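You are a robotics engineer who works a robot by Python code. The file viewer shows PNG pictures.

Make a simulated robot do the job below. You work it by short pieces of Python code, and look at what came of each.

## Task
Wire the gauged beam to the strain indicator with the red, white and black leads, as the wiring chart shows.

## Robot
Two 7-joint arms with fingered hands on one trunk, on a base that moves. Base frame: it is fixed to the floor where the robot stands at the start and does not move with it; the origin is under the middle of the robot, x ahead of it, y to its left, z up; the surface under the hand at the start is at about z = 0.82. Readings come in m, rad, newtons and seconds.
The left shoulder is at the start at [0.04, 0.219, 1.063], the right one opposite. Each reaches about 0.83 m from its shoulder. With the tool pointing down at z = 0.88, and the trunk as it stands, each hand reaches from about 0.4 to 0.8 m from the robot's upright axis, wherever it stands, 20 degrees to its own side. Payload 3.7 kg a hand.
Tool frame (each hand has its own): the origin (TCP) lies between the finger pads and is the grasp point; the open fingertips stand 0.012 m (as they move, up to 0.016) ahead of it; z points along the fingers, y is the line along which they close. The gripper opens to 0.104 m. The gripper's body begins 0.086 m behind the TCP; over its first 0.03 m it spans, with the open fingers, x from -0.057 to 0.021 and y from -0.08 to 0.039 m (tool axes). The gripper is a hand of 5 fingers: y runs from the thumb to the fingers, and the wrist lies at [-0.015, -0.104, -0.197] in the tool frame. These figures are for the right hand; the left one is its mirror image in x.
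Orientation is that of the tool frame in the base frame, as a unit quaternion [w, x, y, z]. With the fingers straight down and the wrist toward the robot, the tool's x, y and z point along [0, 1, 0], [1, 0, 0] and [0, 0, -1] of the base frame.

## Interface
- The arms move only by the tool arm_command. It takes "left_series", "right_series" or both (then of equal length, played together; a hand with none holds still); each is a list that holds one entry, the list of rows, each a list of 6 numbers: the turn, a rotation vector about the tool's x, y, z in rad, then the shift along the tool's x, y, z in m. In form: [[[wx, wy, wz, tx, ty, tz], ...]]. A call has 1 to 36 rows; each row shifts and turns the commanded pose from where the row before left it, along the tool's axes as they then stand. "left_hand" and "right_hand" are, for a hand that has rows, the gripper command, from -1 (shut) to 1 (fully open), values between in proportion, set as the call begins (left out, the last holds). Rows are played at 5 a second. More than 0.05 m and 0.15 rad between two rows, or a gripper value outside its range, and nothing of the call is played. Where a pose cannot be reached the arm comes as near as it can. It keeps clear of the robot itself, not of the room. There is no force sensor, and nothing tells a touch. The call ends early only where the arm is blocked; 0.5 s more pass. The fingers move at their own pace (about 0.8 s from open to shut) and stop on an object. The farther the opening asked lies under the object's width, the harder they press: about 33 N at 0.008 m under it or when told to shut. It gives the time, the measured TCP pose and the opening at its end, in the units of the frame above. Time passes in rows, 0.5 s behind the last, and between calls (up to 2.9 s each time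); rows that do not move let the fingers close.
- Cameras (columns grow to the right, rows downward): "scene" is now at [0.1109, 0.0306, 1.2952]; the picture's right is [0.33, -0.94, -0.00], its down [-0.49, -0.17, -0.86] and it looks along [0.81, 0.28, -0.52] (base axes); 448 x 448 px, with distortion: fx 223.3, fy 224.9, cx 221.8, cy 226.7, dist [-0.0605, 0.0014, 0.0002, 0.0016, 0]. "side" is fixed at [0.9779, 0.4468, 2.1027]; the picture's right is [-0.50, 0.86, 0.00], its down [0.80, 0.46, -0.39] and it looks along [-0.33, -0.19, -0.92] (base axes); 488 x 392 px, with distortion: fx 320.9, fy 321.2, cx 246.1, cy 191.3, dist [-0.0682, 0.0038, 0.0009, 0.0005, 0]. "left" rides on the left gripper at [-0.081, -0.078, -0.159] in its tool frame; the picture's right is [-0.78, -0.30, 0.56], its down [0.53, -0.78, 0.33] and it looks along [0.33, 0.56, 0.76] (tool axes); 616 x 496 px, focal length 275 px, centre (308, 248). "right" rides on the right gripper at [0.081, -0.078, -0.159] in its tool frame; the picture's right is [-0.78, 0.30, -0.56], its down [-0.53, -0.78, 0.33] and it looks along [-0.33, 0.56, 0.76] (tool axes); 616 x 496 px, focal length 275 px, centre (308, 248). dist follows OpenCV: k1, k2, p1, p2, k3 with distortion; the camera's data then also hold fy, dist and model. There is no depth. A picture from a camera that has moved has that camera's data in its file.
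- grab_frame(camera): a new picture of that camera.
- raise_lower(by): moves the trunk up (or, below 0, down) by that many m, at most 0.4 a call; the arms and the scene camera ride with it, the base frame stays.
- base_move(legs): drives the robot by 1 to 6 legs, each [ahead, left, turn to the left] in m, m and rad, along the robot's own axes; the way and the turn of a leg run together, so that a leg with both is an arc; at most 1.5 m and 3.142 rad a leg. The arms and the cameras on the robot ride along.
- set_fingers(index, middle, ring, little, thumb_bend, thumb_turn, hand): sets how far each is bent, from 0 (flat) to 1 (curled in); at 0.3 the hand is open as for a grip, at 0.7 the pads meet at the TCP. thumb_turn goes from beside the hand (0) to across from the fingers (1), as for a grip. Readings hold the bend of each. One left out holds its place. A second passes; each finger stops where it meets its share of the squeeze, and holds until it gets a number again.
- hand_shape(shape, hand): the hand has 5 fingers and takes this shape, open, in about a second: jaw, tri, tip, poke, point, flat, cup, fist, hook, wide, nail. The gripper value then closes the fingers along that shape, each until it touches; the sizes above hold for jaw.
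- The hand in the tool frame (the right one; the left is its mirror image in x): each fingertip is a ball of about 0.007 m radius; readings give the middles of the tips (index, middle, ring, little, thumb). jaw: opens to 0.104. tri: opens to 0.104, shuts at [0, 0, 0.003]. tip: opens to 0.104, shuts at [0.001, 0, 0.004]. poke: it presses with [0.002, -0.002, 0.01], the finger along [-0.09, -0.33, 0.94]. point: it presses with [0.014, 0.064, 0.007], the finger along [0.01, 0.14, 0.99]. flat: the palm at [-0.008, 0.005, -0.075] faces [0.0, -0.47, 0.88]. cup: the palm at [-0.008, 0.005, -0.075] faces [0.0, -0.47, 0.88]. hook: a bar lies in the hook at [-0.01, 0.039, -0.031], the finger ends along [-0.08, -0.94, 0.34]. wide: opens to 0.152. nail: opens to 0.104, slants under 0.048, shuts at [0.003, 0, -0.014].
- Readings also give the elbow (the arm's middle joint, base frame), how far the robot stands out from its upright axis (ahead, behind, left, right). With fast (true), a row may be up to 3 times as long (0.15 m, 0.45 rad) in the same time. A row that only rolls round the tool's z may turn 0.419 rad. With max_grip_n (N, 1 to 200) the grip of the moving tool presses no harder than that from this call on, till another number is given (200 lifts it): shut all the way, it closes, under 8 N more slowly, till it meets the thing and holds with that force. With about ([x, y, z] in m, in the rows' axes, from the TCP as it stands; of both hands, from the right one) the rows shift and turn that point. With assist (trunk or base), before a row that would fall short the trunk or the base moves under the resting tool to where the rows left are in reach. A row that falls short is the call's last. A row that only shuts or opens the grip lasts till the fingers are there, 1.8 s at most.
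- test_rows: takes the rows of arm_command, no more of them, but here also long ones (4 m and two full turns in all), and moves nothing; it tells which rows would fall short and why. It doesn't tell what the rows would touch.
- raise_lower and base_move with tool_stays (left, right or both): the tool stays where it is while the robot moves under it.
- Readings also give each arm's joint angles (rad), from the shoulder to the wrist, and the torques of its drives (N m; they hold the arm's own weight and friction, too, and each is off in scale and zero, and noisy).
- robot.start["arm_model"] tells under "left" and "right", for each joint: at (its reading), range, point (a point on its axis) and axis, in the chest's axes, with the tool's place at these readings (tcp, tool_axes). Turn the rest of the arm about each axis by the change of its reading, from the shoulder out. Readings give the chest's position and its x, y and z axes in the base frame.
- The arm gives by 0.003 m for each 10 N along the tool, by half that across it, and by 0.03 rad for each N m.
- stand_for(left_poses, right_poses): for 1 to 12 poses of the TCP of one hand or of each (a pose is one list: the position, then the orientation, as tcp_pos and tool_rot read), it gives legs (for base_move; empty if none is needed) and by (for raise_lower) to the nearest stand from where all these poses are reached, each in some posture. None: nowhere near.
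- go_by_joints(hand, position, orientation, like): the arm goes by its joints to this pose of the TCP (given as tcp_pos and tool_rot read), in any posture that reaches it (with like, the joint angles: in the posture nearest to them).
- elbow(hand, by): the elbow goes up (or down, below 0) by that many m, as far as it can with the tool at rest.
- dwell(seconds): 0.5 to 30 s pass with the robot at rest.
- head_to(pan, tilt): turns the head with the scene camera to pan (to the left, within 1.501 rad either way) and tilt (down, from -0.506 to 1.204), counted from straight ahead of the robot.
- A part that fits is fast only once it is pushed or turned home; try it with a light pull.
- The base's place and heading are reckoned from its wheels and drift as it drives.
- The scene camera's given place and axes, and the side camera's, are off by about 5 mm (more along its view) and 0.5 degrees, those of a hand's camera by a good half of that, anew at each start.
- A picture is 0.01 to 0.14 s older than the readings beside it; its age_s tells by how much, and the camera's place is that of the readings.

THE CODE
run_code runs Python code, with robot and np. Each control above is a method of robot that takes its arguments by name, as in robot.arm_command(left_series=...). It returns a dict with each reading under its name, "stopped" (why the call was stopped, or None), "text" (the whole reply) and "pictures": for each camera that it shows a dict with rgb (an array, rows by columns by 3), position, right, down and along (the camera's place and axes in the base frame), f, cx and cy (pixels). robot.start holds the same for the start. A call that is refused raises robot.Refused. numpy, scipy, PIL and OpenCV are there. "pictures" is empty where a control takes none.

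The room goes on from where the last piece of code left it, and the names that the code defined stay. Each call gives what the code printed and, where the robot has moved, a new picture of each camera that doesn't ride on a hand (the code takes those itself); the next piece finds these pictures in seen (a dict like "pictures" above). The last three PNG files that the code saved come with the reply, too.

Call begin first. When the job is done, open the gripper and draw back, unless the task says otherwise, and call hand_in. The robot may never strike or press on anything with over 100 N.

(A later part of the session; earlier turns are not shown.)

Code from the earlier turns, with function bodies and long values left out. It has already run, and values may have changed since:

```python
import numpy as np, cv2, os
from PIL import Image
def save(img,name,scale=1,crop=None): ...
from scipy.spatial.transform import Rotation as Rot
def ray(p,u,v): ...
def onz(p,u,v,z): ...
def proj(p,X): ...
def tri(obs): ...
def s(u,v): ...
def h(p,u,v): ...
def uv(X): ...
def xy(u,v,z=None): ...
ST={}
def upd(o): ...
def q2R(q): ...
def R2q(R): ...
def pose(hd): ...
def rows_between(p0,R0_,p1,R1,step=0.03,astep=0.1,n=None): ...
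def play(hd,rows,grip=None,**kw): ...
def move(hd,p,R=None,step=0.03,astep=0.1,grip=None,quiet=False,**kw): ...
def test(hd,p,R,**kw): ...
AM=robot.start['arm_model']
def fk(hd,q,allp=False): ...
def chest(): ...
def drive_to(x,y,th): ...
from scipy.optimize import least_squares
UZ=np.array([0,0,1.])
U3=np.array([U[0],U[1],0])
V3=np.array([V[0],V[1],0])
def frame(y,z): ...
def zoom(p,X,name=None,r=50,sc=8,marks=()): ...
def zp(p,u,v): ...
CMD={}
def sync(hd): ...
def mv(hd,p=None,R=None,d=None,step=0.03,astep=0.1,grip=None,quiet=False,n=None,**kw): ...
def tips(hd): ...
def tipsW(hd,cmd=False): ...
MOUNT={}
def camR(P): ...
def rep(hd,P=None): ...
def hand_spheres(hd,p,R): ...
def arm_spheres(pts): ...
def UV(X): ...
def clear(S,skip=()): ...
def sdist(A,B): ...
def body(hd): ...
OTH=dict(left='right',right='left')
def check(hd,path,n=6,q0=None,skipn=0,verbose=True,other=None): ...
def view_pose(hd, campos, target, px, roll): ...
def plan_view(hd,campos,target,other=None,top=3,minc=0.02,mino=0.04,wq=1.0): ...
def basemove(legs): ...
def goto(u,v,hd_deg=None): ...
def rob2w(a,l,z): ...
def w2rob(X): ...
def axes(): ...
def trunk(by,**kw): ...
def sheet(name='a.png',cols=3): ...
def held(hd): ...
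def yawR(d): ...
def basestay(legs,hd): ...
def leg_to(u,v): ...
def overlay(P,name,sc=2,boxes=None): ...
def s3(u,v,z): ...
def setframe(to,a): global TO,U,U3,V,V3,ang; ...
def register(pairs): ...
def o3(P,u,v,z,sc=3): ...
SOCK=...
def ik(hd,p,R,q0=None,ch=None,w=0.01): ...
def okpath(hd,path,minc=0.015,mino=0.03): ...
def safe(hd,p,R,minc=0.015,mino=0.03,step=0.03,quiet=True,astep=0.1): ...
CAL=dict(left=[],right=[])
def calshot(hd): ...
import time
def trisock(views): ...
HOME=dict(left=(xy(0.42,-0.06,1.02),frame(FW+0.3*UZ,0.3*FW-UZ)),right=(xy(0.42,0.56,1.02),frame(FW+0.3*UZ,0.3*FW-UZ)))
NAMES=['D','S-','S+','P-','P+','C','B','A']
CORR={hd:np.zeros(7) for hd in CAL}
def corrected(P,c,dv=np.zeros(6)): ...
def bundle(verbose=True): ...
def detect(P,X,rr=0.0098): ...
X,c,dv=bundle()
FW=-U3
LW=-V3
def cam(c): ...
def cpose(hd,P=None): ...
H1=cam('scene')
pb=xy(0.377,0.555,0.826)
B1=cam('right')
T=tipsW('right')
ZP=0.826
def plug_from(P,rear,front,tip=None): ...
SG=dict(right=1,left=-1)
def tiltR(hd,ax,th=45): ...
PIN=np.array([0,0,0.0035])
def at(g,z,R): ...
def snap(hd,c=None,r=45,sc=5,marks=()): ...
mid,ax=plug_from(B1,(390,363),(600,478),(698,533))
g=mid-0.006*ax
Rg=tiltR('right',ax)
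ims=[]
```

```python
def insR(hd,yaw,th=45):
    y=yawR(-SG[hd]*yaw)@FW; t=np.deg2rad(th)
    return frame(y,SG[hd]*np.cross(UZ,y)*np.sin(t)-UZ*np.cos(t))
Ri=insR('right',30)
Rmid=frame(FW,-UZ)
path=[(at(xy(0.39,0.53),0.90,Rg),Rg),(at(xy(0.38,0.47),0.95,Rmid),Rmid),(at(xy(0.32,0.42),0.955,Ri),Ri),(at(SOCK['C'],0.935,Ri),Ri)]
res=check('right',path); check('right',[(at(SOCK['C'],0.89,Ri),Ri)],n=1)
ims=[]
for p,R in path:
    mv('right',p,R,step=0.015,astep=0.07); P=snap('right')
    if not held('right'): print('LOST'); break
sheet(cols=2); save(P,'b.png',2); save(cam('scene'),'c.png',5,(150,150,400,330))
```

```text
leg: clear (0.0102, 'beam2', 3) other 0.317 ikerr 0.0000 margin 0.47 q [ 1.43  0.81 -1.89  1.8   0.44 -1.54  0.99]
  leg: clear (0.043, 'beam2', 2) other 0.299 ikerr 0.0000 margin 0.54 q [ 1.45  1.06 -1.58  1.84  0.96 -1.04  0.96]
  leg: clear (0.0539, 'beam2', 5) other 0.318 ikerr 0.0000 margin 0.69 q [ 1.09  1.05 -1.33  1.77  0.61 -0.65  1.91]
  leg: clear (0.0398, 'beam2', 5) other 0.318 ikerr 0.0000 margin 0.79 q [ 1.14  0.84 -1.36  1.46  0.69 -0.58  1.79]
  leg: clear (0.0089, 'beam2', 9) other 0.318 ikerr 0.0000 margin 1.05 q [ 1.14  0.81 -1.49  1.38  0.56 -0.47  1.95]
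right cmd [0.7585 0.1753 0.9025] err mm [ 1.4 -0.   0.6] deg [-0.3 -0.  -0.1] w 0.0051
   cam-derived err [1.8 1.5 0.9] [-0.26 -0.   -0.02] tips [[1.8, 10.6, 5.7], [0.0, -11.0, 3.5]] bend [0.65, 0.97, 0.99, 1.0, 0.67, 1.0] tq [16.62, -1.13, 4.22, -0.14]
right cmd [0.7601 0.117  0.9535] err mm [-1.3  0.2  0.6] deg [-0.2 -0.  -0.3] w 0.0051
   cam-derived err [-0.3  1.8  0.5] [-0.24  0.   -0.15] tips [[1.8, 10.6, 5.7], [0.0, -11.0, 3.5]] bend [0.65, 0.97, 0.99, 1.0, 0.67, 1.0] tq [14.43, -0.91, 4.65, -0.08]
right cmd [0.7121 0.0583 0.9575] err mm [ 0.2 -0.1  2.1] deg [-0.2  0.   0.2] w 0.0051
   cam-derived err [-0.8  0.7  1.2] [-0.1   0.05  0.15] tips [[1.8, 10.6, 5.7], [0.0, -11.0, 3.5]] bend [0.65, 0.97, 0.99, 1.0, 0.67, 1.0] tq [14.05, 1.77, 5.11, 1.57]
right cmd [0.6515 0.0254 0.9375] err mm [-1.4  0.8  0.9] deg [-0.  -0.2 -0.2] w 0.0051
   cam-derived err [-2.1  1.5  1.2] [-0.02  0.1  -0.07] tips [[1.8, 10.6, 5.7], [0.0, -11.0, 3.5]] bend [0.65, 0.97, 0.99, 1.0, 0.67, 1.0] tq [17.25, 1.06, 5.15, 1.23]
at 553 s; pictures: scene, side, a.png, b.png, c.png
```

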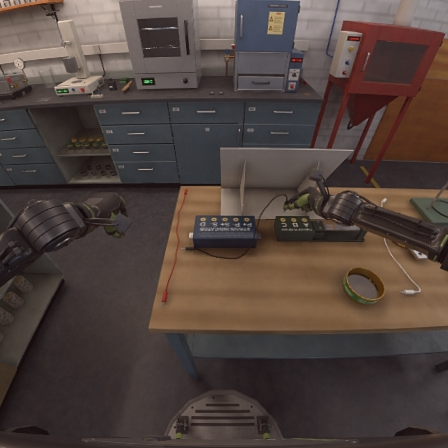

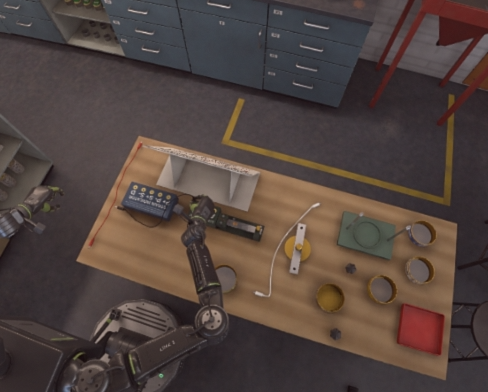

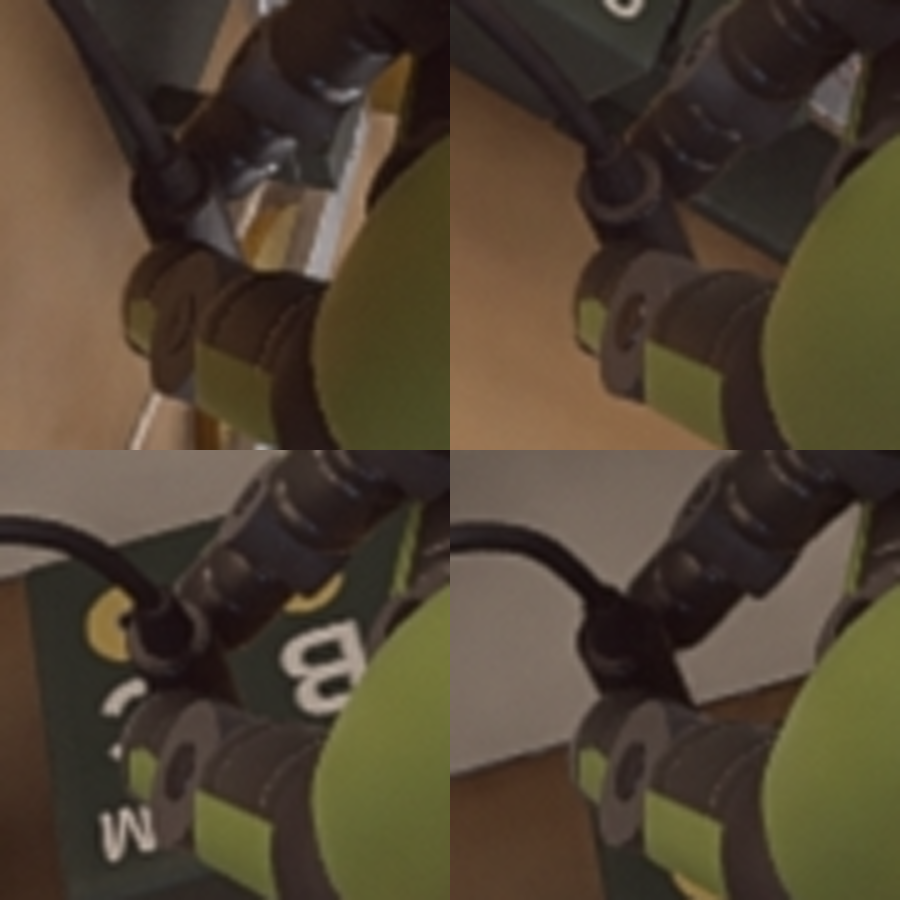

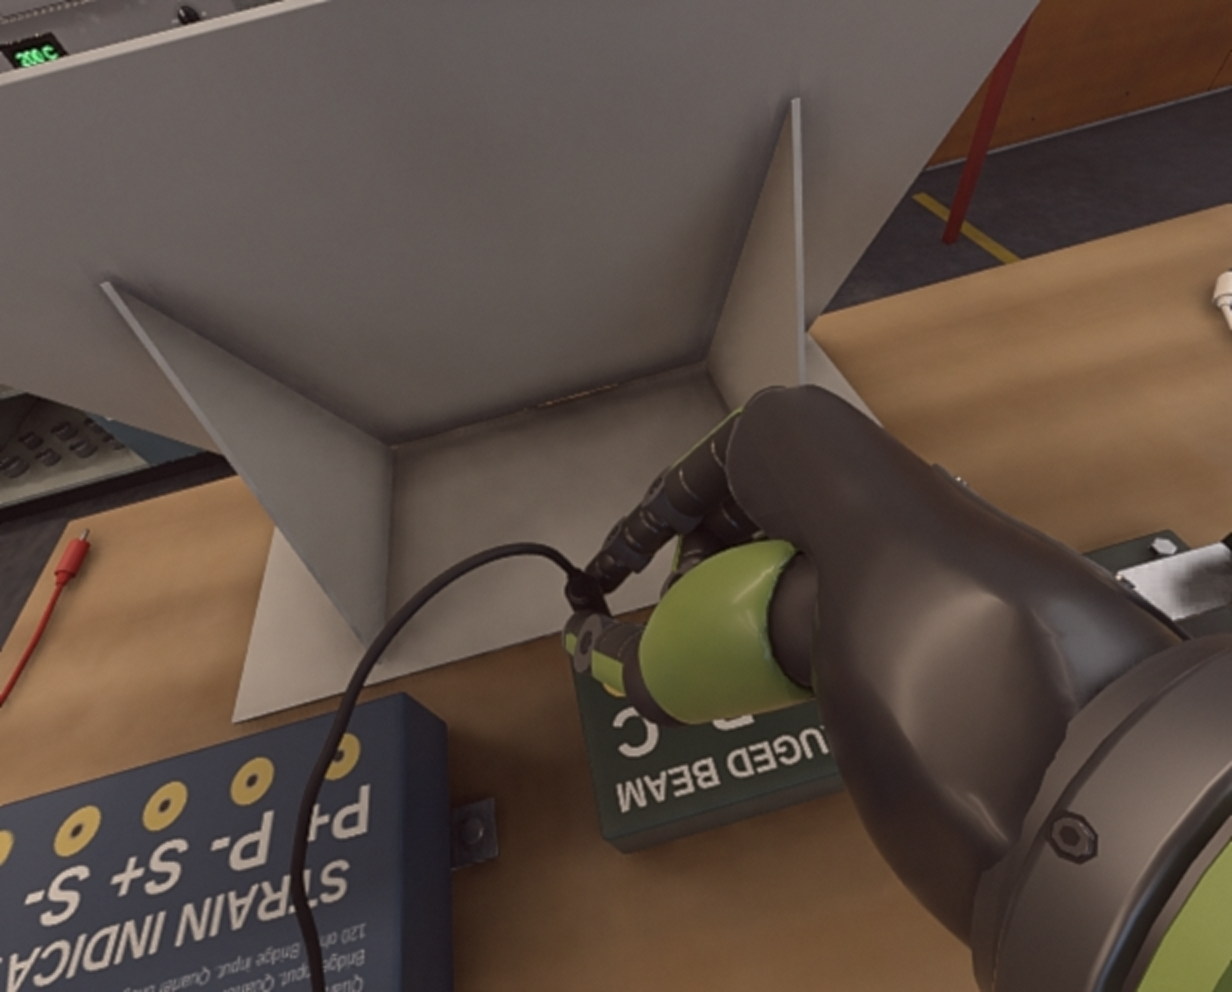

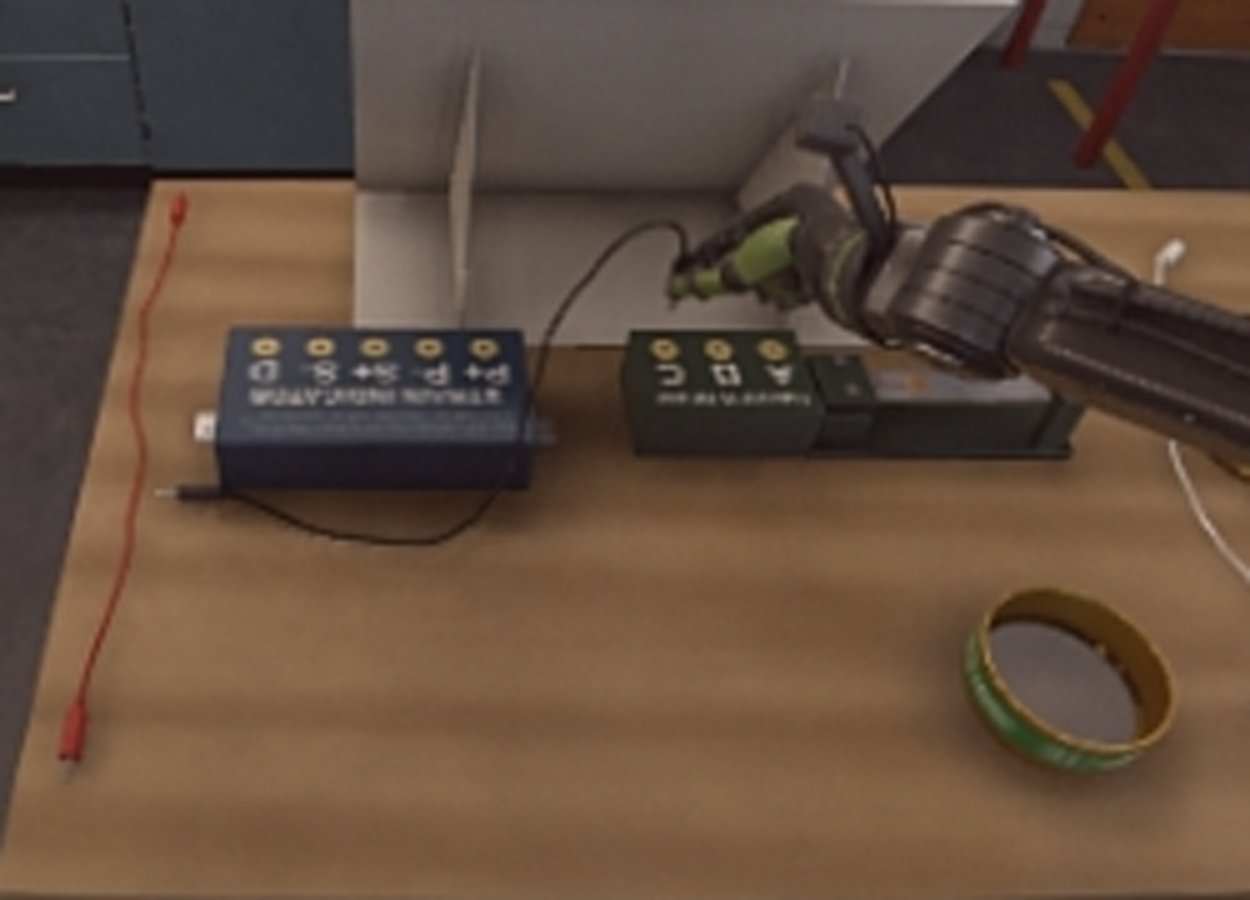

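```python
CABLE=np.zeros((0,4))
def setcable(*lines,r=0.004):
    global CABLE
    out=[]
    for L_ in lines:
        L_=[xy(*a) for a in L_]
        for a,b in zip(L_,L_[1:]):
            for t in np.linspace(0,1,max(2,int(np.linalg.norm(b-a)/0.015))): out.append(np.r_[a+(b-a)*t,r])
    CABLE=np.array(out) if out else np.zeros((0,4))
def body(hd):
    c,C=chest(); pts=[c+C@a for a in fk(hd,ST[hd+'_joint angles'],True)[2]]
    return np.vstack([hand_spheres(hd,*CMD[hd]),arm_spheres(pts)])
def plan_view(hd,campos,target,top=3,minc=0.02,mino=0.03,wq=1.0,mincab=0.01,nik=40,pxs=None):
    sg=1 if hd=='left' else -1; Bo=body(OTH[hd]); out=[]; rng=np.array(AM[hd]['range'])
    for px in pxs or [(0.6,0),(0.6,-0.4),(0.3,-0.45),(0.6,0.4),(0.3,0),(0,-0.55),(0.85,0.1),(0.8,0.6),(0.85,-0.5),(0.4,0.65),(-0.4,-0.55)]:
        for roll in np.arange(0,6.28,0.2):
            p,R=view_pose(hd,np.array(campos,float),target,(sg*px[0],px[1]),roll)
            S=hand_spheres(hd,p,R)
            if clear(S)[0]<minc or sdist(S,Bo)<mino or (len(CABLE) and sdist(S,CABLE)<mincab): continue
            a=np.linalg.norm(Rot.from_matrix(CMD[hd][1].T@R).as_rotvec())
            out.append((a,px,p,R))
    out.sort(key=lambda a:a[0]); good=[]
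    for a,px,p,R in out[:nik]:
        q,ep,ea,pts=ik(hd,p,R); S=np.vstack([hand_spheres(hd,p,R),arm_spheres(pts)]); m=np.minimum(q-rng[:,0],rng[:,1]-q).min()
        if ep<1e-3 and ea<5e-3 and m>0.12 and clear(S)[0]>minc and sdist(S,Bo)>mino:
            good.append((a*wq-min(m,0.5)*2,p,R,px,m,clear(S),sdist(S,Bo),q,a))
    good.sort(key=lambda a:a[0])
    for g_ in good[:top]: print('view: tcp uv',uv(g_[1]),'px',g_[3],'margin %.2f'%g_[4],g_[5],'other %.3f turn %.2f'%(g_[6],g_[8]),np.round(g_[7],2))
    if not good: print('no view',len(out))
    return good
setcable([(0.254,0.40,0.96),(0.25,0.37,0.985),(0.28,0.33,0.96),(0.32,0.30,0.90),(0.37,0.28,0.84),(0.40,0.24,0.822),(0.36,0.1,0.822)])
tg=SOCK['C']+0.02*UZ; GV={}
for cp in [(0.40,0.38,0.93),(0.39,0.34,0.92),(0.42,0.40,0.92),(0.28,0.24,0.94),(0.30,0.22,0.93),(0.26,0.22,0.95)]:
    print(cp); GV[cp]=plan_view('left',xy(*cp),tg,top=2)
```

```text
(0.4, 0.38, 0.93)
view: tcp uv [0.2529 0.2525 0.9247] px (0.85, -0.5) margin 0.15 (0.0366, 'ind', 1) other 0.062 turn 0.71 [ 1.03 -0.26 -1.52  0.75 -0.53 -1.29  1.41]
view: tcp uv [0.2466 0.262  0.9522] px (0.85, -0.5) margin 0.13 (0.049, 'gl2', 0) other 0.064 turn 0.86 [ 1.07 -0.27 -1.56  0.75 -0.55 -1.27  1.25]
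(0.39, 0.34, 0.92)
view: tcp uv [0.2118 0.2746 0.9633] px (0.85, -0.5) margin 0.25 (0.0251, 'gl2', 0) other 0.077 turn 1.02 [ 1.09 -0.15 -1.58  0.78 -0.76 -0.95  1.36]
view: tcp uv [0.2139 0.2917 0.9876] px (0.85, -0.5) margin 0.24 (0.0385, 'gl2', 1) other 0.063 turn 1.20 [ 1.12 -0.16 -1.62  0.79 -0.79 -0.94  1.23]
(0.42, 0.4, 0.92)
no view 7
(0.28, 0.24, 0.94)
no view 13
(0.3, 0.22, 0.93)
view: tcp uv [0.3    0.3779 1.044 ] px (0.85, -0.5) margin 0.27 (0.0269, 'ind', 14) other 0.038 turn 2.71 [ 1.15 -0.13 -1.25  0.43 -0.2   1.08 -0.77]
view: tcp uv [0.4087 0.3815 0.9355] px (0.85, -0.5) margin 0.19 (0.0349, 'ind', 8) other 0.073 turn 2.59 [ 0.78 -0.21 -0.4   0.69  1.49 -1.35  1.69]
(0.26, 0.22, 0.95)
no view 20
at 553 s; pictures: none, as the robot has not moved
```

```python
def occluded(campos,target,S,margin=0.004):
    d=target-campos; L_=np.linalg.norm(d); d=d/L_; t=np.clip((S[:,:3]-campos)@d,0.03,L_-0.012)
    return (np.linalg.norm(campos+t[:,None]*d-S[:,:3],axis=1)-S[:,3]).min()<margin
def plan_az(hd,target,az,els=(10,20,30),ds=(0.14,0.17,0.20,0.24,0.28),minc=0.025,mino=0.035,mincab=0.012,top=2,nik=40,daz=(0,)):
    # az: 0 = camera on the robot's side, + toward the robot's left
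    sg=1 if hd=='left' else -1; Bo=body(OTH[hd]); rng=np.array(AM[hd]['range']); c,C=chest(); sh=c+C@np.array(AM[hd]['point'][1]); out=[]
    for d in ds:
      for el in els:
        for da in daz:
          a=np.deg2rad(az+da); e=np.deg2rad(el); cp=target+d*(np.cos(e)*(np.cos(a)*U3+np.sin(a)*LW)+np.sin(e)*UZ)
          if occluded(cp,target,Bo[2:],0.0): continue
          for px in [(0.6,0),(0.6,-0.4),(0.3,-0.45),(0.6,0.4),(0.3,0),(0,-0.55),(0.85,0.1),(0.8,0.55),(0.8,-0.5),(0.4,0.6)]:
            for roll in np.arange(0,6.28,0.26):
                p,R=view_pose(hd,cp,target,(sg*px[0],px[1]),roll)
                w=p+R@np.array([0.015*sg,-0.104,-0.197]); dw=np.linalg.norm(w-sh)
                turn=np.linalg.norm(Rot.from_matrix(HOME[hd][1].T@R).as_rotvec())
                if not 0.28<dw<0.585 or turn>1.9: continue
                S=hand_spheres(hd,p,R)
                if sdist(S,Bo)<mino or (len(CABLE) and sdist(S,CABLE)<mincab) or clear(S)[0]<minc: continue
                out.append((d*12+turn*0.5+el/60,p,R,px,d,el,az+da,turn))
    out.sort(key=lambda a:a[0]); good=[]
    for sc_,p,R,px,d,el,a,turn in out[:nik]:
        q,ep,ea,pts=ik(hd,p,R); S=np.vstack([hand_spheres(hd,p,R),arm_spheres(pts)]); m=np.minimum(q-rng[:,0],rng[:,1]-q).min()
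        if ep<1e-3 and ea<5e-3 and m>0.15 and clear(S)[0]>minc and sdist(S,Bo)>mino:
            good.append((sc_-min(m,0.5),p,R,px,m,clear(S),sdist(S,Bo),q,turn,d,el,a))
    good.sort(key=lambda a:a[0])
    for g_ in good[:top]: print('az %d el %d d %.2f'%(g_[11],g_[10],g_[9]),'tcp',np.round(uv(g_[1]),3),'px',g_[3],'margin %.2f'%g_[4],g_[5],'other %.3f turn %.2f'%(g_[6],g_[8]))
    if not good: print('az',az,'no view',len(out))
    return good
t0=time.time()
for az in [10,25,70,85,100]: GV[az]=plan_az('left',tg,az)
print(time.time()-t0)
```

```text
az 10 el 10 d 0.17 tcp [0.265 0.252 0.924] px (0.8, -0.5) margin 0.22 (0.0357, 'ind', 1) other 0.085 turn 0.76
az 10 el 10 d 0.17 tcp [0.248 0.281 0.947] px (0.6, -0.4) margin 0.20 (0.0517, 'gl2', 0) other 0.056 turn 0.93
az 25 el 10 d 0.17 tcp [0.225 0.259 0.941] px (0.8, -0.5) margin 0.34 (0.0284, 'gl2', 0) other 0.091 turn 0.88
az 25 el 10 d 0.17 tcp [0.227 0.276 0.975] px (0.8, -0.5) margin 0.32 (0.0438, 'gl2', 1) other 0.074 turn 1.11
az 70 el 10 d 0.28 tcp [0.21  0.246 1.027] px (0.8, -0.5) margin 0.55 (0.0358, 'ind', 14) other 0.156 turn 1.80
az 70 el 10 d 0.28 tcp [0.218 0.264 1.014] px (0.6, -0.4) margin 0.55 (0.0371, 'ind', 14) other 0.130 turn 1.89
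az 85 no view 0
az 100 no view 0
10.889697790145874
at 553 s; pictures: none, as the robot has not moved
```

```python
BUSY=set()
def refine(P,skip=()):
    det={}
    for n in NAMES:
        if n in BUSY or n in skip: continue
        d=detect(P,SOCK[n])
        if d is not None and np.linalg.norm(d[0]-proj(P,SOCK[n]))<8 and 0.88<d[1]<1.15: det[n]=d[0]
    def f(x):
        Q=corrected(P,np.zeros(7),x); r=list(x[:3]/0.0008)+list(x[3:]/0.0012)
        for n,p in det.items(): r+=list((proj(Q,SOCK[n])-p)/0.25)
        return np.array(r)
    s_=least_squares(f,np.zeros(6),x_scale=0.001,loss='soft_l1',f_scale=3)
    Q=corrected(P,np.zeros(7),s_.x); Q['det']=det
    print('  refine',P['hd'],np.round(s_.x[:3]*1000,1),{n:np.round(proj(Q,SOCK[n])-p,1).tolist() for n,p in det.items()})
    return Q
def toolof(P):
    hd=P['hd']; c=CORR[hd]; Rraw=camR(P)@Rot.from_rotvec(c[3:6]).as_matrix().T; pos=P['position']-Rraw@c[:3]
    R=Rraw@MOUNT[hd][1].T; return pos-R@MOUNT[hd][0],R
def intool(P,T):
    p,R=T; Q=dict(P); Q.update(position=R.T@(P['position']-p),right=R.T@P['right'],down=R.T@P['down'],along=R.T@P['along']); return Q
def both(hd):
    A=refine(cam(hd)); B=refine(cam(OTH[hd])); T=toolof(A); B['T']=T; B['own']=A
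    print('  tool-cmd (u,v,z) mm',np.round(np.array([U3,V3,UZ])@(T[0]-CMD[hd][0])*1000,1),np.round(np.rad2deg(Rot.from_matrix(T[1]@CMD[hd][1].T).as_rotvec()),2))
    return B
G=plan_az('left',tg,12,els=(14,20))
VIEW=G[0][1:3]
print(safe('left',*VIEW))
V1=both('right'); save(V1,'a.png',2); zoom(V1,SOCK['C']+0.035*UZ,'b.png',r=65,sc=8,marks=[SOCK['C']])
```

```text
az 12 el 14 d 0.17 tcp [0.256 0.254 0.933] px (0.8, -0.5) margin 0.24 (0.0452, 'ind', 1) other 0.080 turn 0.75
az 12 el 20 d 0.17 tcp [0.25  0.257 0.942] px (0.8, -0.5) margin 0.23 (0.0502, 'gl2', 0) other 0.067 turn 0.73
True
  refine right [0. 0. 0.] {}
  refine left [-0.8 -0.4  0.8] {'P+': [-0.1, -0.1], 'C': [0.0, 0.1]}
  tool-cmd (u,v,z) mm [-1.9  2.1  1.3] [-0.05  0.14 -0.13]
b.png origin 434 33 scale 8
at 556 s; pictures: scene, side, a.png, b.png
```

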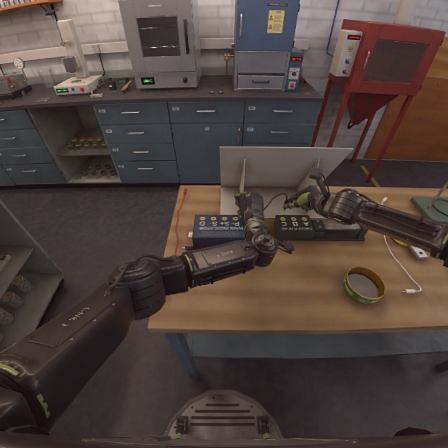

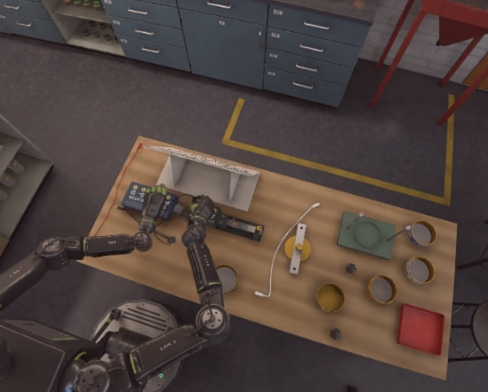

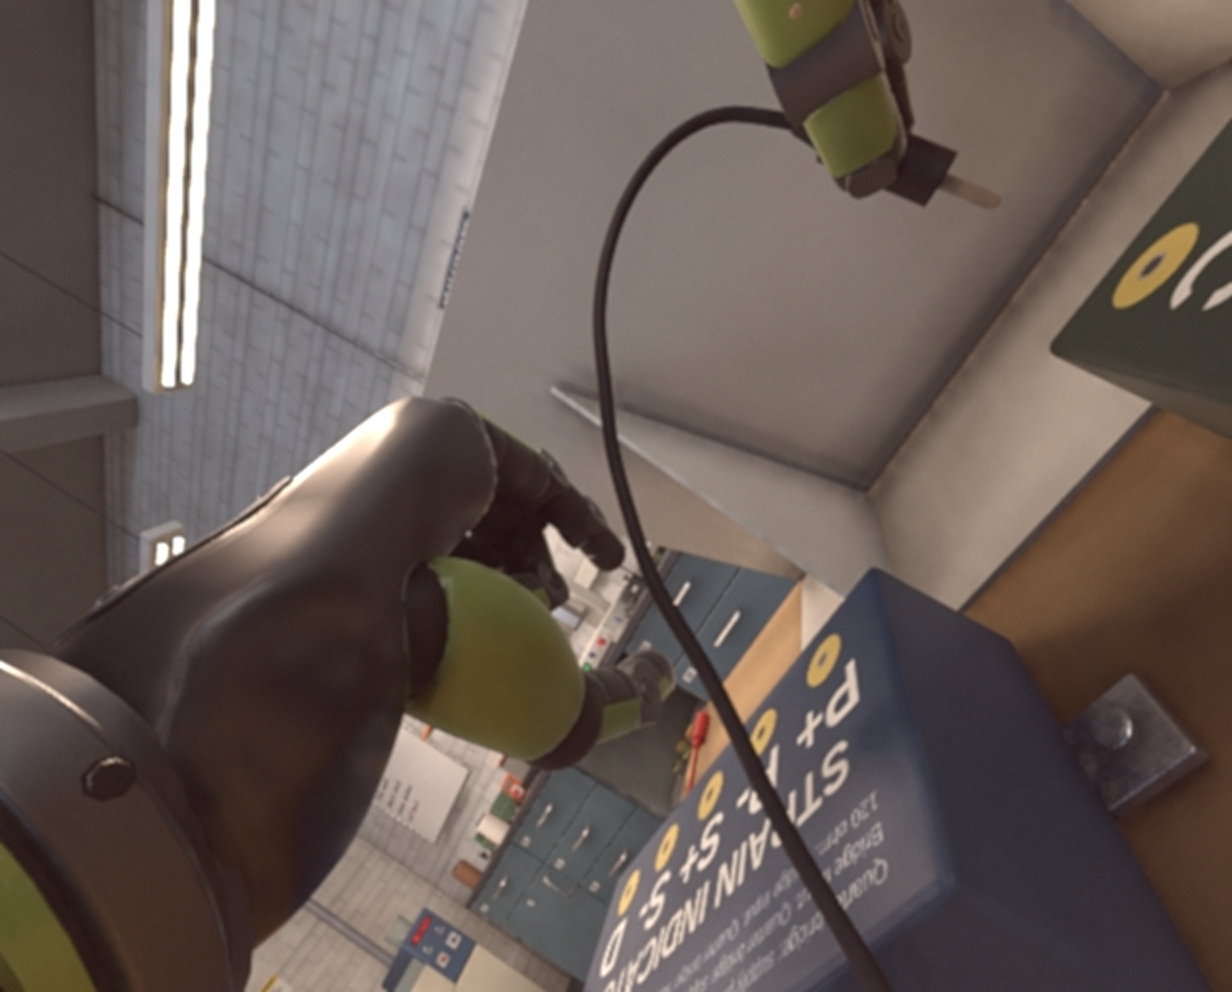

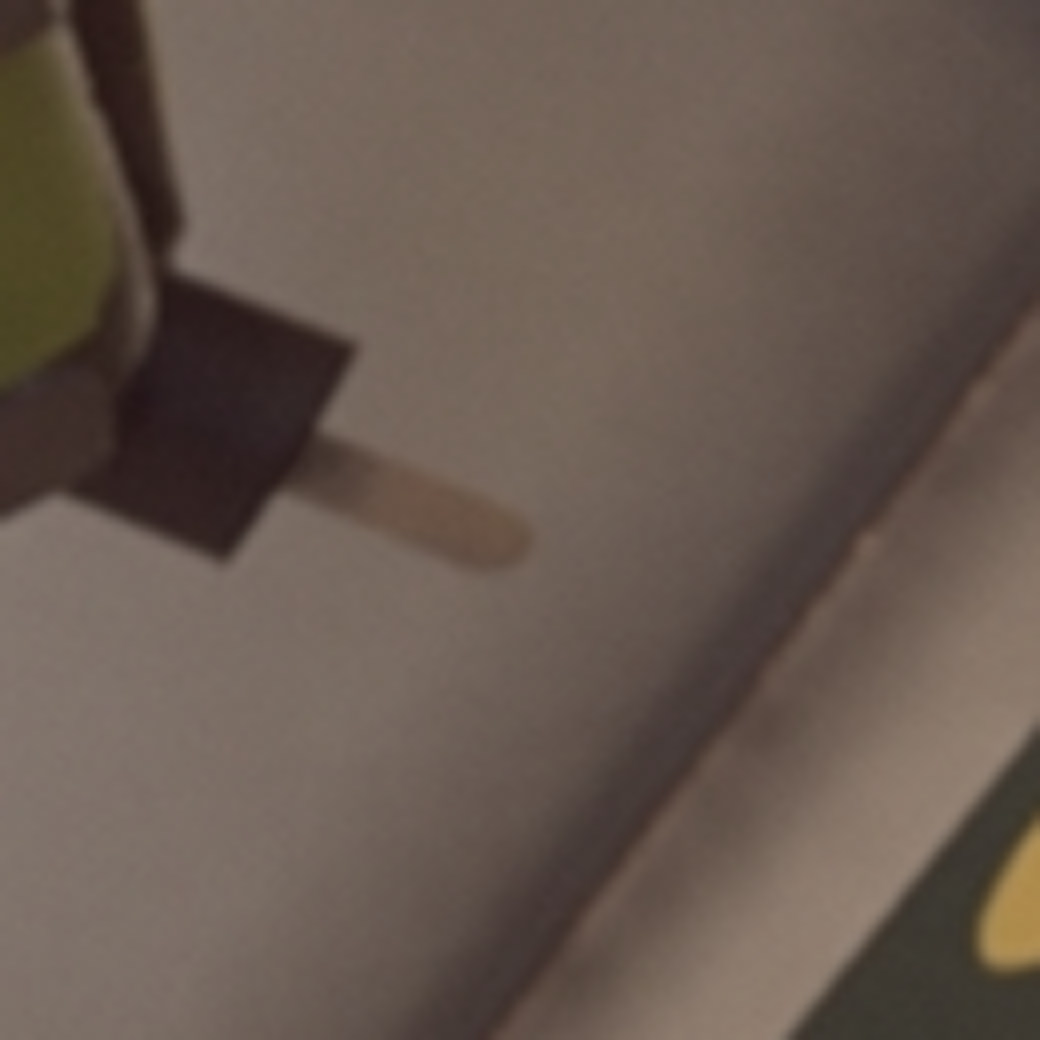

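```python
def rect(P,C_,name=None,w=25,zlo=-12,zhi=75,k=11,marks=(),gamma=0.75):
    # picture resampled on the upright plane through C_, square to the horizontal sight line; mm units
    n=np.array(C_)-P['position']; n[2]=0; n/=np.linalg.norm(n); e=np.cross(n,UZ)
    a=(np.arange(2*w*k)/k-w)/1000; b=(zhi-np.arange((zhi-zlo)*k)/k)/1000
    X=np.array(C_)+a[None,:,None]*e+b[:,None,None]*UZ-P['position']
    z=X@P['along']; mx=(P['f']*(X@P['right'])/z+P['cx']).astype(np.float32); my=(P['f']*(X@P['down'])/z+P['cy']).astype(np.float32)
    img=cv2.remap(P['rgb'],mx,my,cv2.INTER_CUBIC); img=(255*(img/255.)**gamma).astype(np.uint8).copy()
    for zz in range(int(np.ceil(zlo/10))*10,zhi,10):
        y=int((zhi-zz)*k); cv2.line(img,(0,y),(14,y),(0,255,255),1); cv2.putText(img,str(zz),(16,y+4),0,0.4,(0,255,255),1)
    for y in range(0,img.shape[0],16): cv2.line(img,(w*k,y),(w*k,y+3),(0,255,255),1)
    for m in marks:
        d=np.array(m)-P['position']; t=((np.array(C_)-P['position'])@n)/(d@n); Y=P['position']+t*d-C_
        cv2.drawMarker(img,(int(round((Y@e*1000+w)*k)),int(round((zhi-Y[2]*1000)*k))),(255,0,255),cv2.MARKER_CROSS,9,1)
    P['_r']=(np.array(C_),e,w,zhi,k)
    if name: Image.fromarray(img).save(name)
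    return img
def rp(P,u,v):
    C_,e,w,zhi,k=P['_r']; X=C_+(u/k-w)/1000*e+(zhi-v/k)/1000*UZ; return (P,*proj(P,X))
A=V1['own']
for n in NAMES: print(n,detect(A,SOCK[n]),proj(A,SOCK[n]))
rect(V1,SOCK['C'],'a.png',marks=[V1['T'][0]+V1['T'][1]@PIN])
for yw in [-30,-20]:
    R_=insR('right',yw); check('right',[(at(SOCK['C'],0.935,R_),R_)])
```

```text
D None [ -6.6397 429.5323]
S- None [ 37.444  417.1355]
S+ None [ 81.3193 404.7556]
P- (array([125.3133, 390.5626]), np.float64(0.8783504742081254)) [124.9655 392.4179]
P+ None [168.3968 380.1435]
C None [310.4474 339.8956]
B None [352.9076 327.8582]
A None [395.1029 315.8739]
  leg: clear (0.0316, 'gr2', 9) other 0.092 ikerr 0.0237 margin 0.10 q [ 1.32  0.34 -1.07  0.13  2.11 -1.31 -0.65]
  leg: clear (0.0314, 'gr2', 9) other 0.091 ikerr 0.0021 margin 0.14 q [ 1.3   0.36 -1.06  0.17  2.12 -1.23 -0.54]
at 556 s; pictures: a.png
```

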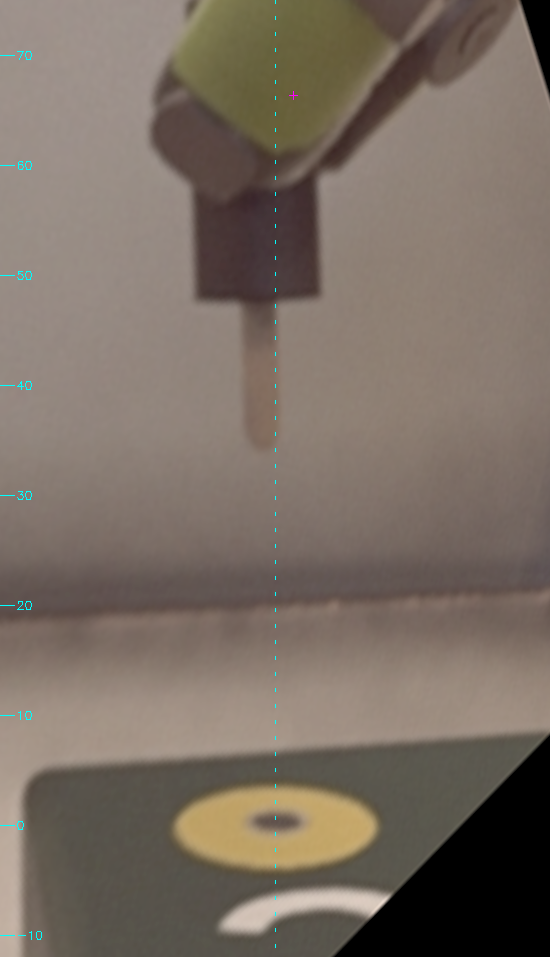

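```python
import types
detect.__defaults__=(0.0093,)
for yw in [-10,0,55,70]:
    R_=insR('right',yw); print(yw,end=''); check('right',[(at(SOCK['C'],0.935,R_),R_)])
for az in [55,70]: GV[az]=plan_az('left',tg,az,els=(10,20,30),ds=(0.2,0.24,0.28,0.32))
```

```text
-10  leg: clear (0.0361, 'gr2', 9) other 0.090 ikerr 0.0001 margin 0.71 q [ 1.18  0.61 -1.15  0.75  2.1  -0.91 -0.17]
0  leg: clear (0.0387, 'beam2', 5) other 0.088 ikerr 0.0001 margin 0.70 q [ 1.18  0.74 -1.3   1.02  2.02 -0.64  0.15]
55  leg: clear (0.0405, 'beam2', 5) other 0.046 ikerr 0.0000 margin 0.62 q [ 1.15  0.73 -1.39  1.58  0.31 -1.09  2.38]
70  leg: clear (0.0411, 'beam2', 5) other 0.021 ikerr 0.0000 margin 0.50 q [ 1.09  0.59 -1.29  1.53  0.21 -1.4   2.5 ]
az 55 el 10 d 0.20 tcp [0.199 0.296 1.004] px (0.8, -0.5) margin 0.41 (0.0287, 'ind', 14) other 0.097 turn 1.55
az 55 el 10 d 0.20 tcp [0.201 0.317 0.991] px (0.6, -0.4) margin 0.35 (0.0297, 'ind', 14) other 0.076 turn 1.63
az 70 el 10 d 0.28 tcp [0.21  0.246 1.027] px (0.8, -0.5) margin 0.28 (0.0358, 'ind', 14) other 0.156 turn 1.80
az 70 el 30 d 0.32 tcp [0.215 0.195 0.92 ] px (0.85, 0.1) margin 0.47 (0.0364, 'ind', 1) other 0.186 turn 0.75
at 556 s; pictures: none, as the robot has not moved
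```

```python
def meanT(Ts,ws=None):
    ws=np.ones(len(Ts)) if ws is None else np.array(ws,float); ws=ws/ws.sum()
    return sum(w*T[0] for w,T in zip(ws,Ts)),Rot.from_matrix([T[1] for T in Ts]).mean(weights=ws).as_matrix()
def both(hd):
    A=refine(cam(hd)); B=refine(cam(OTH[hd])); T=meanT([toolof(A),pose(hd)],[4 if len(A['det'])>=2 else 1,1]); B['T']=T; B['own']=A; B['hcmd']=CMD[hd]
    print('  tool-cmd (u,v,z) mm',np.round(np.array([U3,V3,UZ])@(T[0]-CMD[hd][0])*1000,1),np.round(np.rad2deg(Rot.from_matrix(T[1]@CMD[hd][1].T).as_rotvec()),2),'tips',np.round(tips(hd)[[0,4]]*1000,1).tolist())
    return B
VS=[];ims=[]
for yw in [55,-10,30]:
    R_=insR('right',yw); mv('right',at(SOCK['C'],0.935,R_),R_,astep=0.06); B=both('right'); VS.append(B)
    ims.append(rect(B,SOCK['C'],w=20,marks=[B['T'][0]+B['T'][1]@PIN],zhi=80))
sheet()
```

```text
right cmd [0.6524 0.0249 0.9375] err mm [-1.9  1.4  0.9] deg [-0.1 -0.  -0.1] w 0.0051
  refine right [ 0.4  0.8 -0.5] {'P+': [0.1, 0.0]}
  refine left [-0.3  0.2  0.9] {'P+': [-0.1, -0.1], 'C': [0.0, 0.0]}
  tool-cmd (u,v,z) mm [-0.8  2.2  1.3] [-0.12  0.08 -0.07] tips [[1.8, 10.6, 5.7], [0.0, -11.0, 3.5]]
right cmd [0.6498 0.0254 0.9375] err mm [0.1 0.  0.5] deg [-0.1  0.1 -0.2] w 0.0051
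  refine right [ 1.2 -0.4 -1. ] {'P-': [0.0, -0.1], 'P+': [0.1, 0.1], 'A': [-0.1, 0.1]}
  refine left [-0.3  0.3  0.9] {'P+': [-0.1, -0.1], 'C': [0.0, 0.0]}
  tool-cmd (u,v,z) mm [ 0.4  0.2 -0.1] [-0.08  0.11 -0.12] tips [[1.8, 10.6, 5.7], [0.0, -11.0, 3.5]]
right cmd [0.6515 0.0254 0.9375] err mm [0.5 1.2 2.1] deg [-0.3  0.  -0. ] w 0.0051
  refine right [ 0.1  0.2 -0.2] {'P-': [0.0, 0.0]}
  refine left [-0.3  0.3  0.9] {'P+': [-0.1, -0.1], 'C': [0.0, 0.0]}
  tool-cmd (u,v,z) mm [0.7 1.4 1.8] [-0.23  0.05  0.02] tips [[1.8, 10.6, 5.7], [0.0, -11.0, 3.5]]
at 566 s; pictures: scene, side, a.png
```

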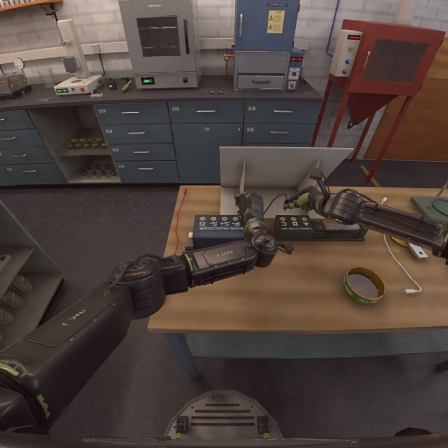

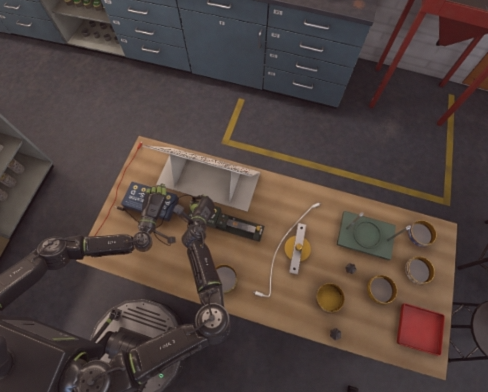

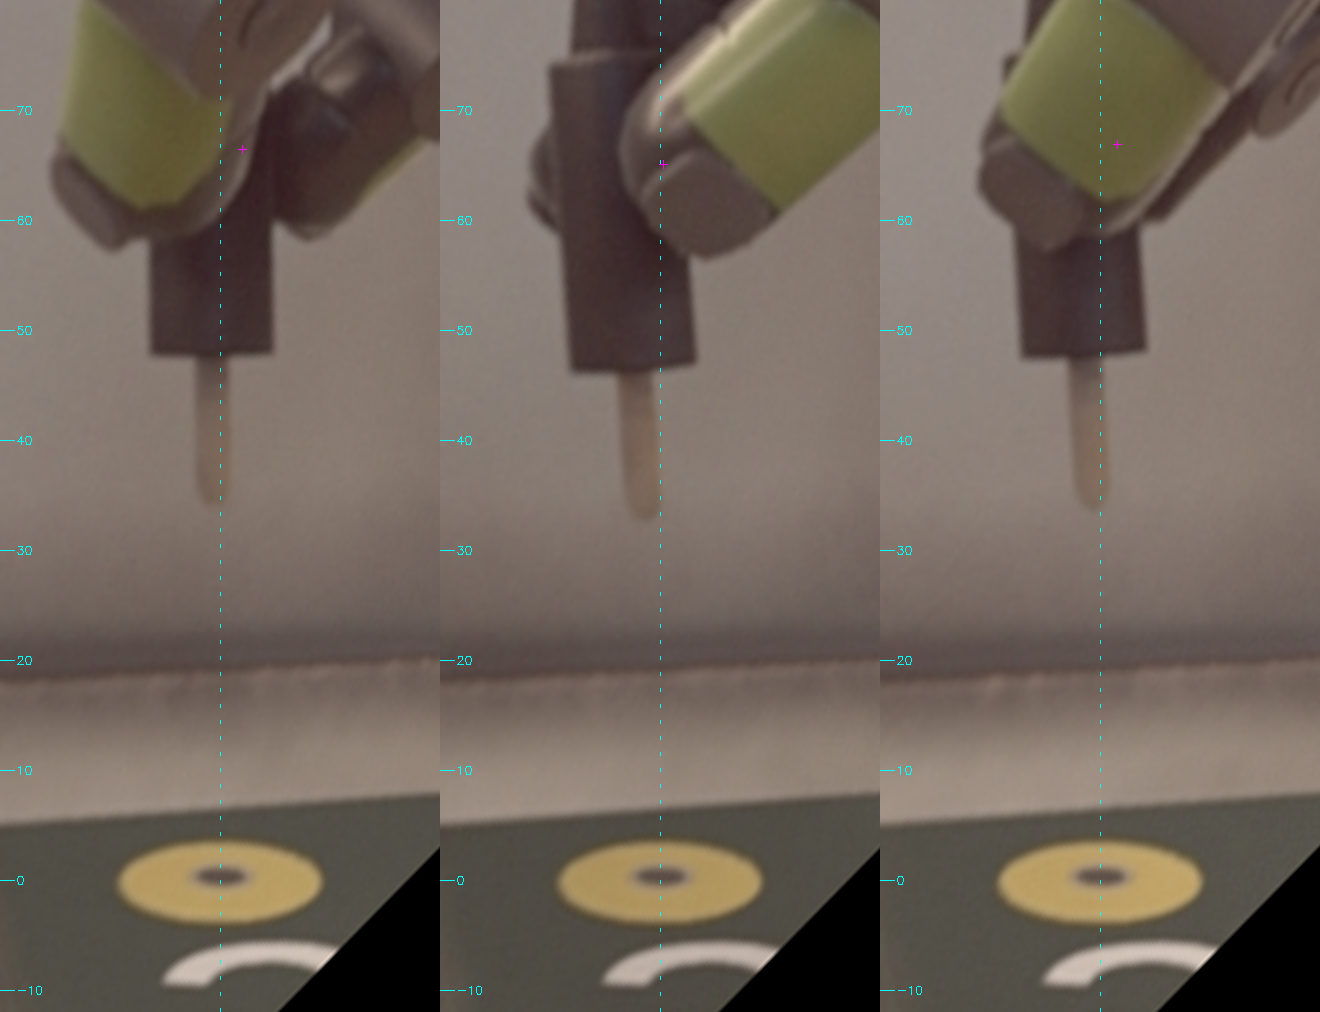

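```python
def fitplug(obs,prior=None):
    # obs: (picture, tip px, front-face middle px, lean in degrees: + when the pin end is to the right); plug in the tool frame
    hd=obs[0][0]['own']['hd']; a0=np.array([-SG[hd]*.7071,0,.7071]); e1=np.array([0,1.,0]); e2=np.cross(a0,e1)
    def un(x): a=a0+x[3]*e1+x[4]*e2; return x[:3],a/np.linalg.norm(a)
    def f(x):
        t,a=un(x); r=[]
        for P,tp,fr,lean in obs:
            p,R=P['T']; C_,e,w,zhi,k=P['_r']; n=np.cross(UZ,e)
            def pl(X):
                d=p+R@X-P['position']; Y=P['position']+d*((C_-P['position'])@n)/(d@n)-C_; return np.array([Y@e*1000+w,zhi-Y[2]*1000])
            r+=list((pl(t)-np.array(tp)/k)/0.4)
            if fr is not None: r+=list((pl(t-0.014*a)-np.array(fr)/k)/0.4)
            d=pl(t)-pl(t-0.04*a); r.append((np.rad2deg(np.arctan2(d[0],d[1]))-lean)/0.5)
        if prior is not None: r+=list((t-prior[0])/0.001)+list((a-prior[1])/0.03)
        return np.array(r)
    s_=least_squares(f,np.r_[PIN+0.033*a0,0,0],x_scale=0.001); t,a=un(s_.x)
    print('tip in tool',np.round(t*1000,1),'axis',a,'res',np.round(f(s_.x),1)); return t,a
PL=fitplug([(VS[0],(213,508),(211.5,355),0.5),(VS[1],(204,521),(194,368),4.0),(VS[2],(212,511),(204,354),3.0)])
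def upright(R,a):
    w=np.cross(R@a,-UZ); s=np.linalg.norm(w); return Rot.from_rotvec(w/max(s,1e-9)*np.arcsin(s)).as_matrix()@R
def hover(hd,name,hgt,B,PL,**kw):
    # measured pose B['T'] belongs to the command B['hcmd']; keep that offset
    (pm_,Rm_),(pc,Rc_)=B['T'],B['hcmd']; t,a=PL
    Rn_=upright(Rm_,a); pn=SOCK[name]+hgt*UZ-Rn_@t
    return mv(hd,pc+(pn-pm_),Rn_@Rm_.T@Rc_,**kw)
mv('right',grip=-1,max_grip_n=9,n=3)
hover('right','C',0.015,VS[2],PL,step=0.008,astep=0.03)
B=both('right'); p,R=B['T']
rect(B,SOCK['C'],'a.png',w=25,zhi=60,k=14,marks=[p+R@PL[0],p+R@(PL[0]-0.014*PL[1])]); print(uv(p+R@PL[0])-uv(SOCK['C']),R@PL[1])
```

```text
tip in tool [-21.7  -1.2  28.1] axis [-0.7505 -0.0425  0.6595] res [ 0.5 -0.5  0.4 -0.4  0.7  0.5  1.8  0.1  1.1  0.5 -0.6 -1.2 -0.3 -0.8 -1. ]
right cmd [0.6515 0.0254 0.9375] err mm [0.5 1.2 1.9] deg [-0.2  0.1  0.1] w 0.0033
right cmd [0.6527 0.028  0.918 ] err mm [-1.5  1.4  1.5] deg [-0.1 -0.1 -0.3] w 0.0033
  refine right [ 0.4 -0.1 -0.4] {'P-': [0.1, -0.1], 'P+': [-0.1, 0.1]}
  refine left [-0.4  0.3  0.9] {'P-': [-0.1, -0.0], 'P+': [-0.0, -0.0], 'C': [0.0, 0.0]}
  tool-cmd (u,v,z) mm [0.2 2.5 1.6] [-0.12 -0.01 -0.25] tips [[0.8, 9.6, 4.7], [0.0, -11.0, 3.5]]
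[-0.0004  0.0011  0.0148] [ 0.0011  0.0019 -1.    ]
at 568 s; pictures: scene, side, a.png
```

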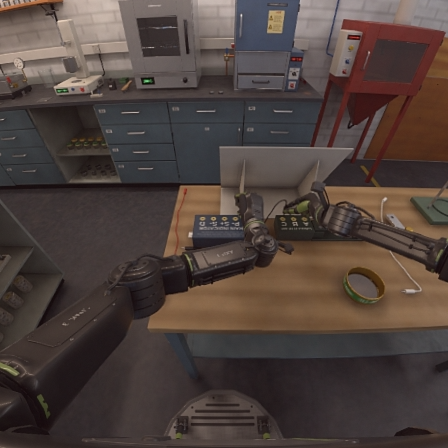

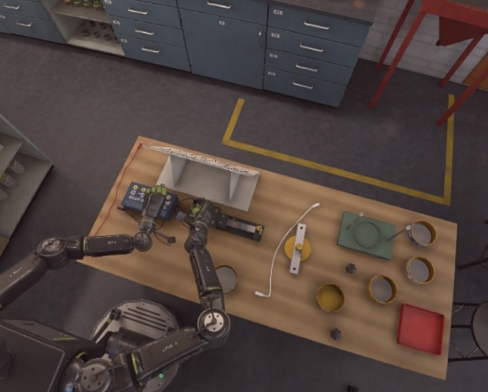

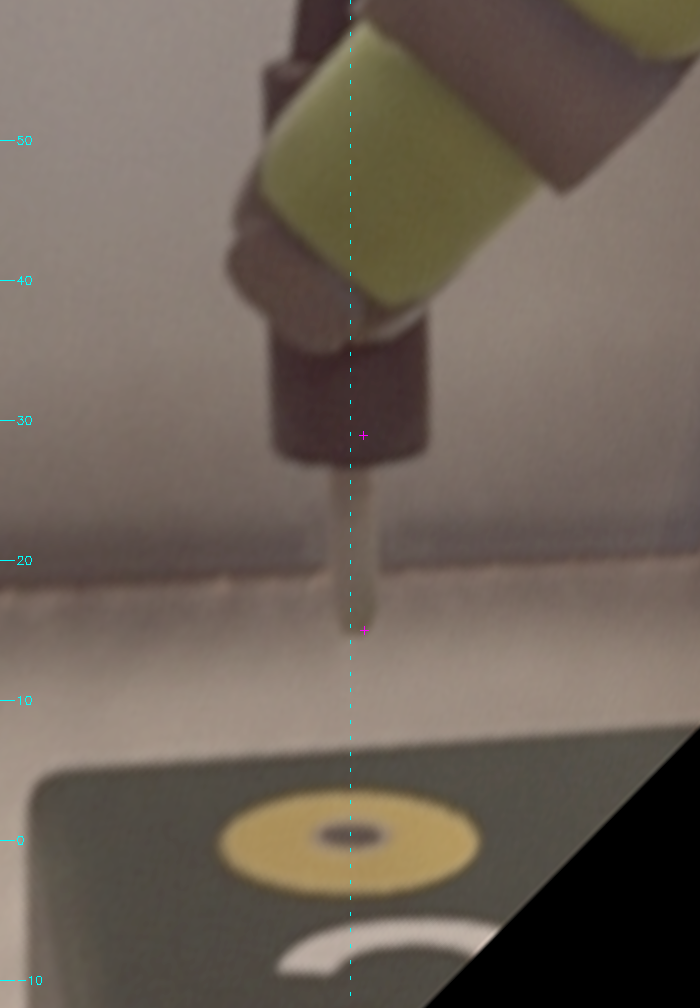

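```python
def look(hd,name,w=14,zlo=-8,zhi=42,k=11,lab=''):
    B=cam(OTH[hd]); B=corrected(B,np.zeros(7),OBSFIX(B)); img=rect(B,SOCK[name],w=w,zlo=zlo,zhi=zhi,k=k)
    cv2.putText(img,lab,(45,14),0,0.5,(255,255,0),1); ims.append(img)
    p,R=pose(hd); print(lab,'err uvz',np.round(np.array([U3,V3,UZ])@(p-CMD[hd][0])*1000,1),'tips',np.round(tips(hd)[[0,4]]*1000,1).tolist(),'tq',ST[hd+'_joint torques']); return B
def fixobs(B):
    global OBSFIX
    pos,R=B['position'].copy(),camR(B).copy()
    def f(P): return np.r_[pos-P['position'],Rot.from_matrix(R@camR(P).T).as_rotvec()]
    OBSFIX=f
fixobs(B); e=B['_r'][1]
ims=[]; hgt=0.0148
mv('right',d=-0.0004*e-0.0108*UZ,step=0.004,quiet=True); hgt=0.004; look('right','C',lab='%.1f'%(hgt*1000))
for dz in [0.003,0.002,0.002]:
    mv('right',d=-dz*UZ,quiet=True); hgt-=dz; look('right','C',lab='%.1f'%(hgt*1000))
sheet(cols=4)
```

```text
4.0 err uvz [-0.5  1.7  0.6] tips [[0.8, 9.6, 4.7], [0.0, -11.0, 3.5]] tq [16.98, 1.69, 5.09, 1.28, -0.8, 0.49, 0.08]
1.0 err uvz [-0.9  1.6  0.5] tips [[0.8, 9.6, 4.7], [0.0, -11.0, 3.5]] tq [17.36, 1.86, 4.67, 1.47, -0.73, 0.57, 0.02]
-1.0 err uvz [1.1 0.1 1.4] tips [[0.8, 9.6, 4.7], [0.0, -11.0, 3.5]] tq [16.82, 1.62, 4.65, 1.43, -0.8, 0.41, 0.0]
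-3.0 err uvz [-0.7  1.5  1.9] tips [[0.8, 9.6, 4.7], [1.6, -11.0, 2.7]] tq [15.27, 1.69, 4.2, 1.41, -0.67, 0.28, -0.05]
at 571 s; pictures: scene, side, a.png
```

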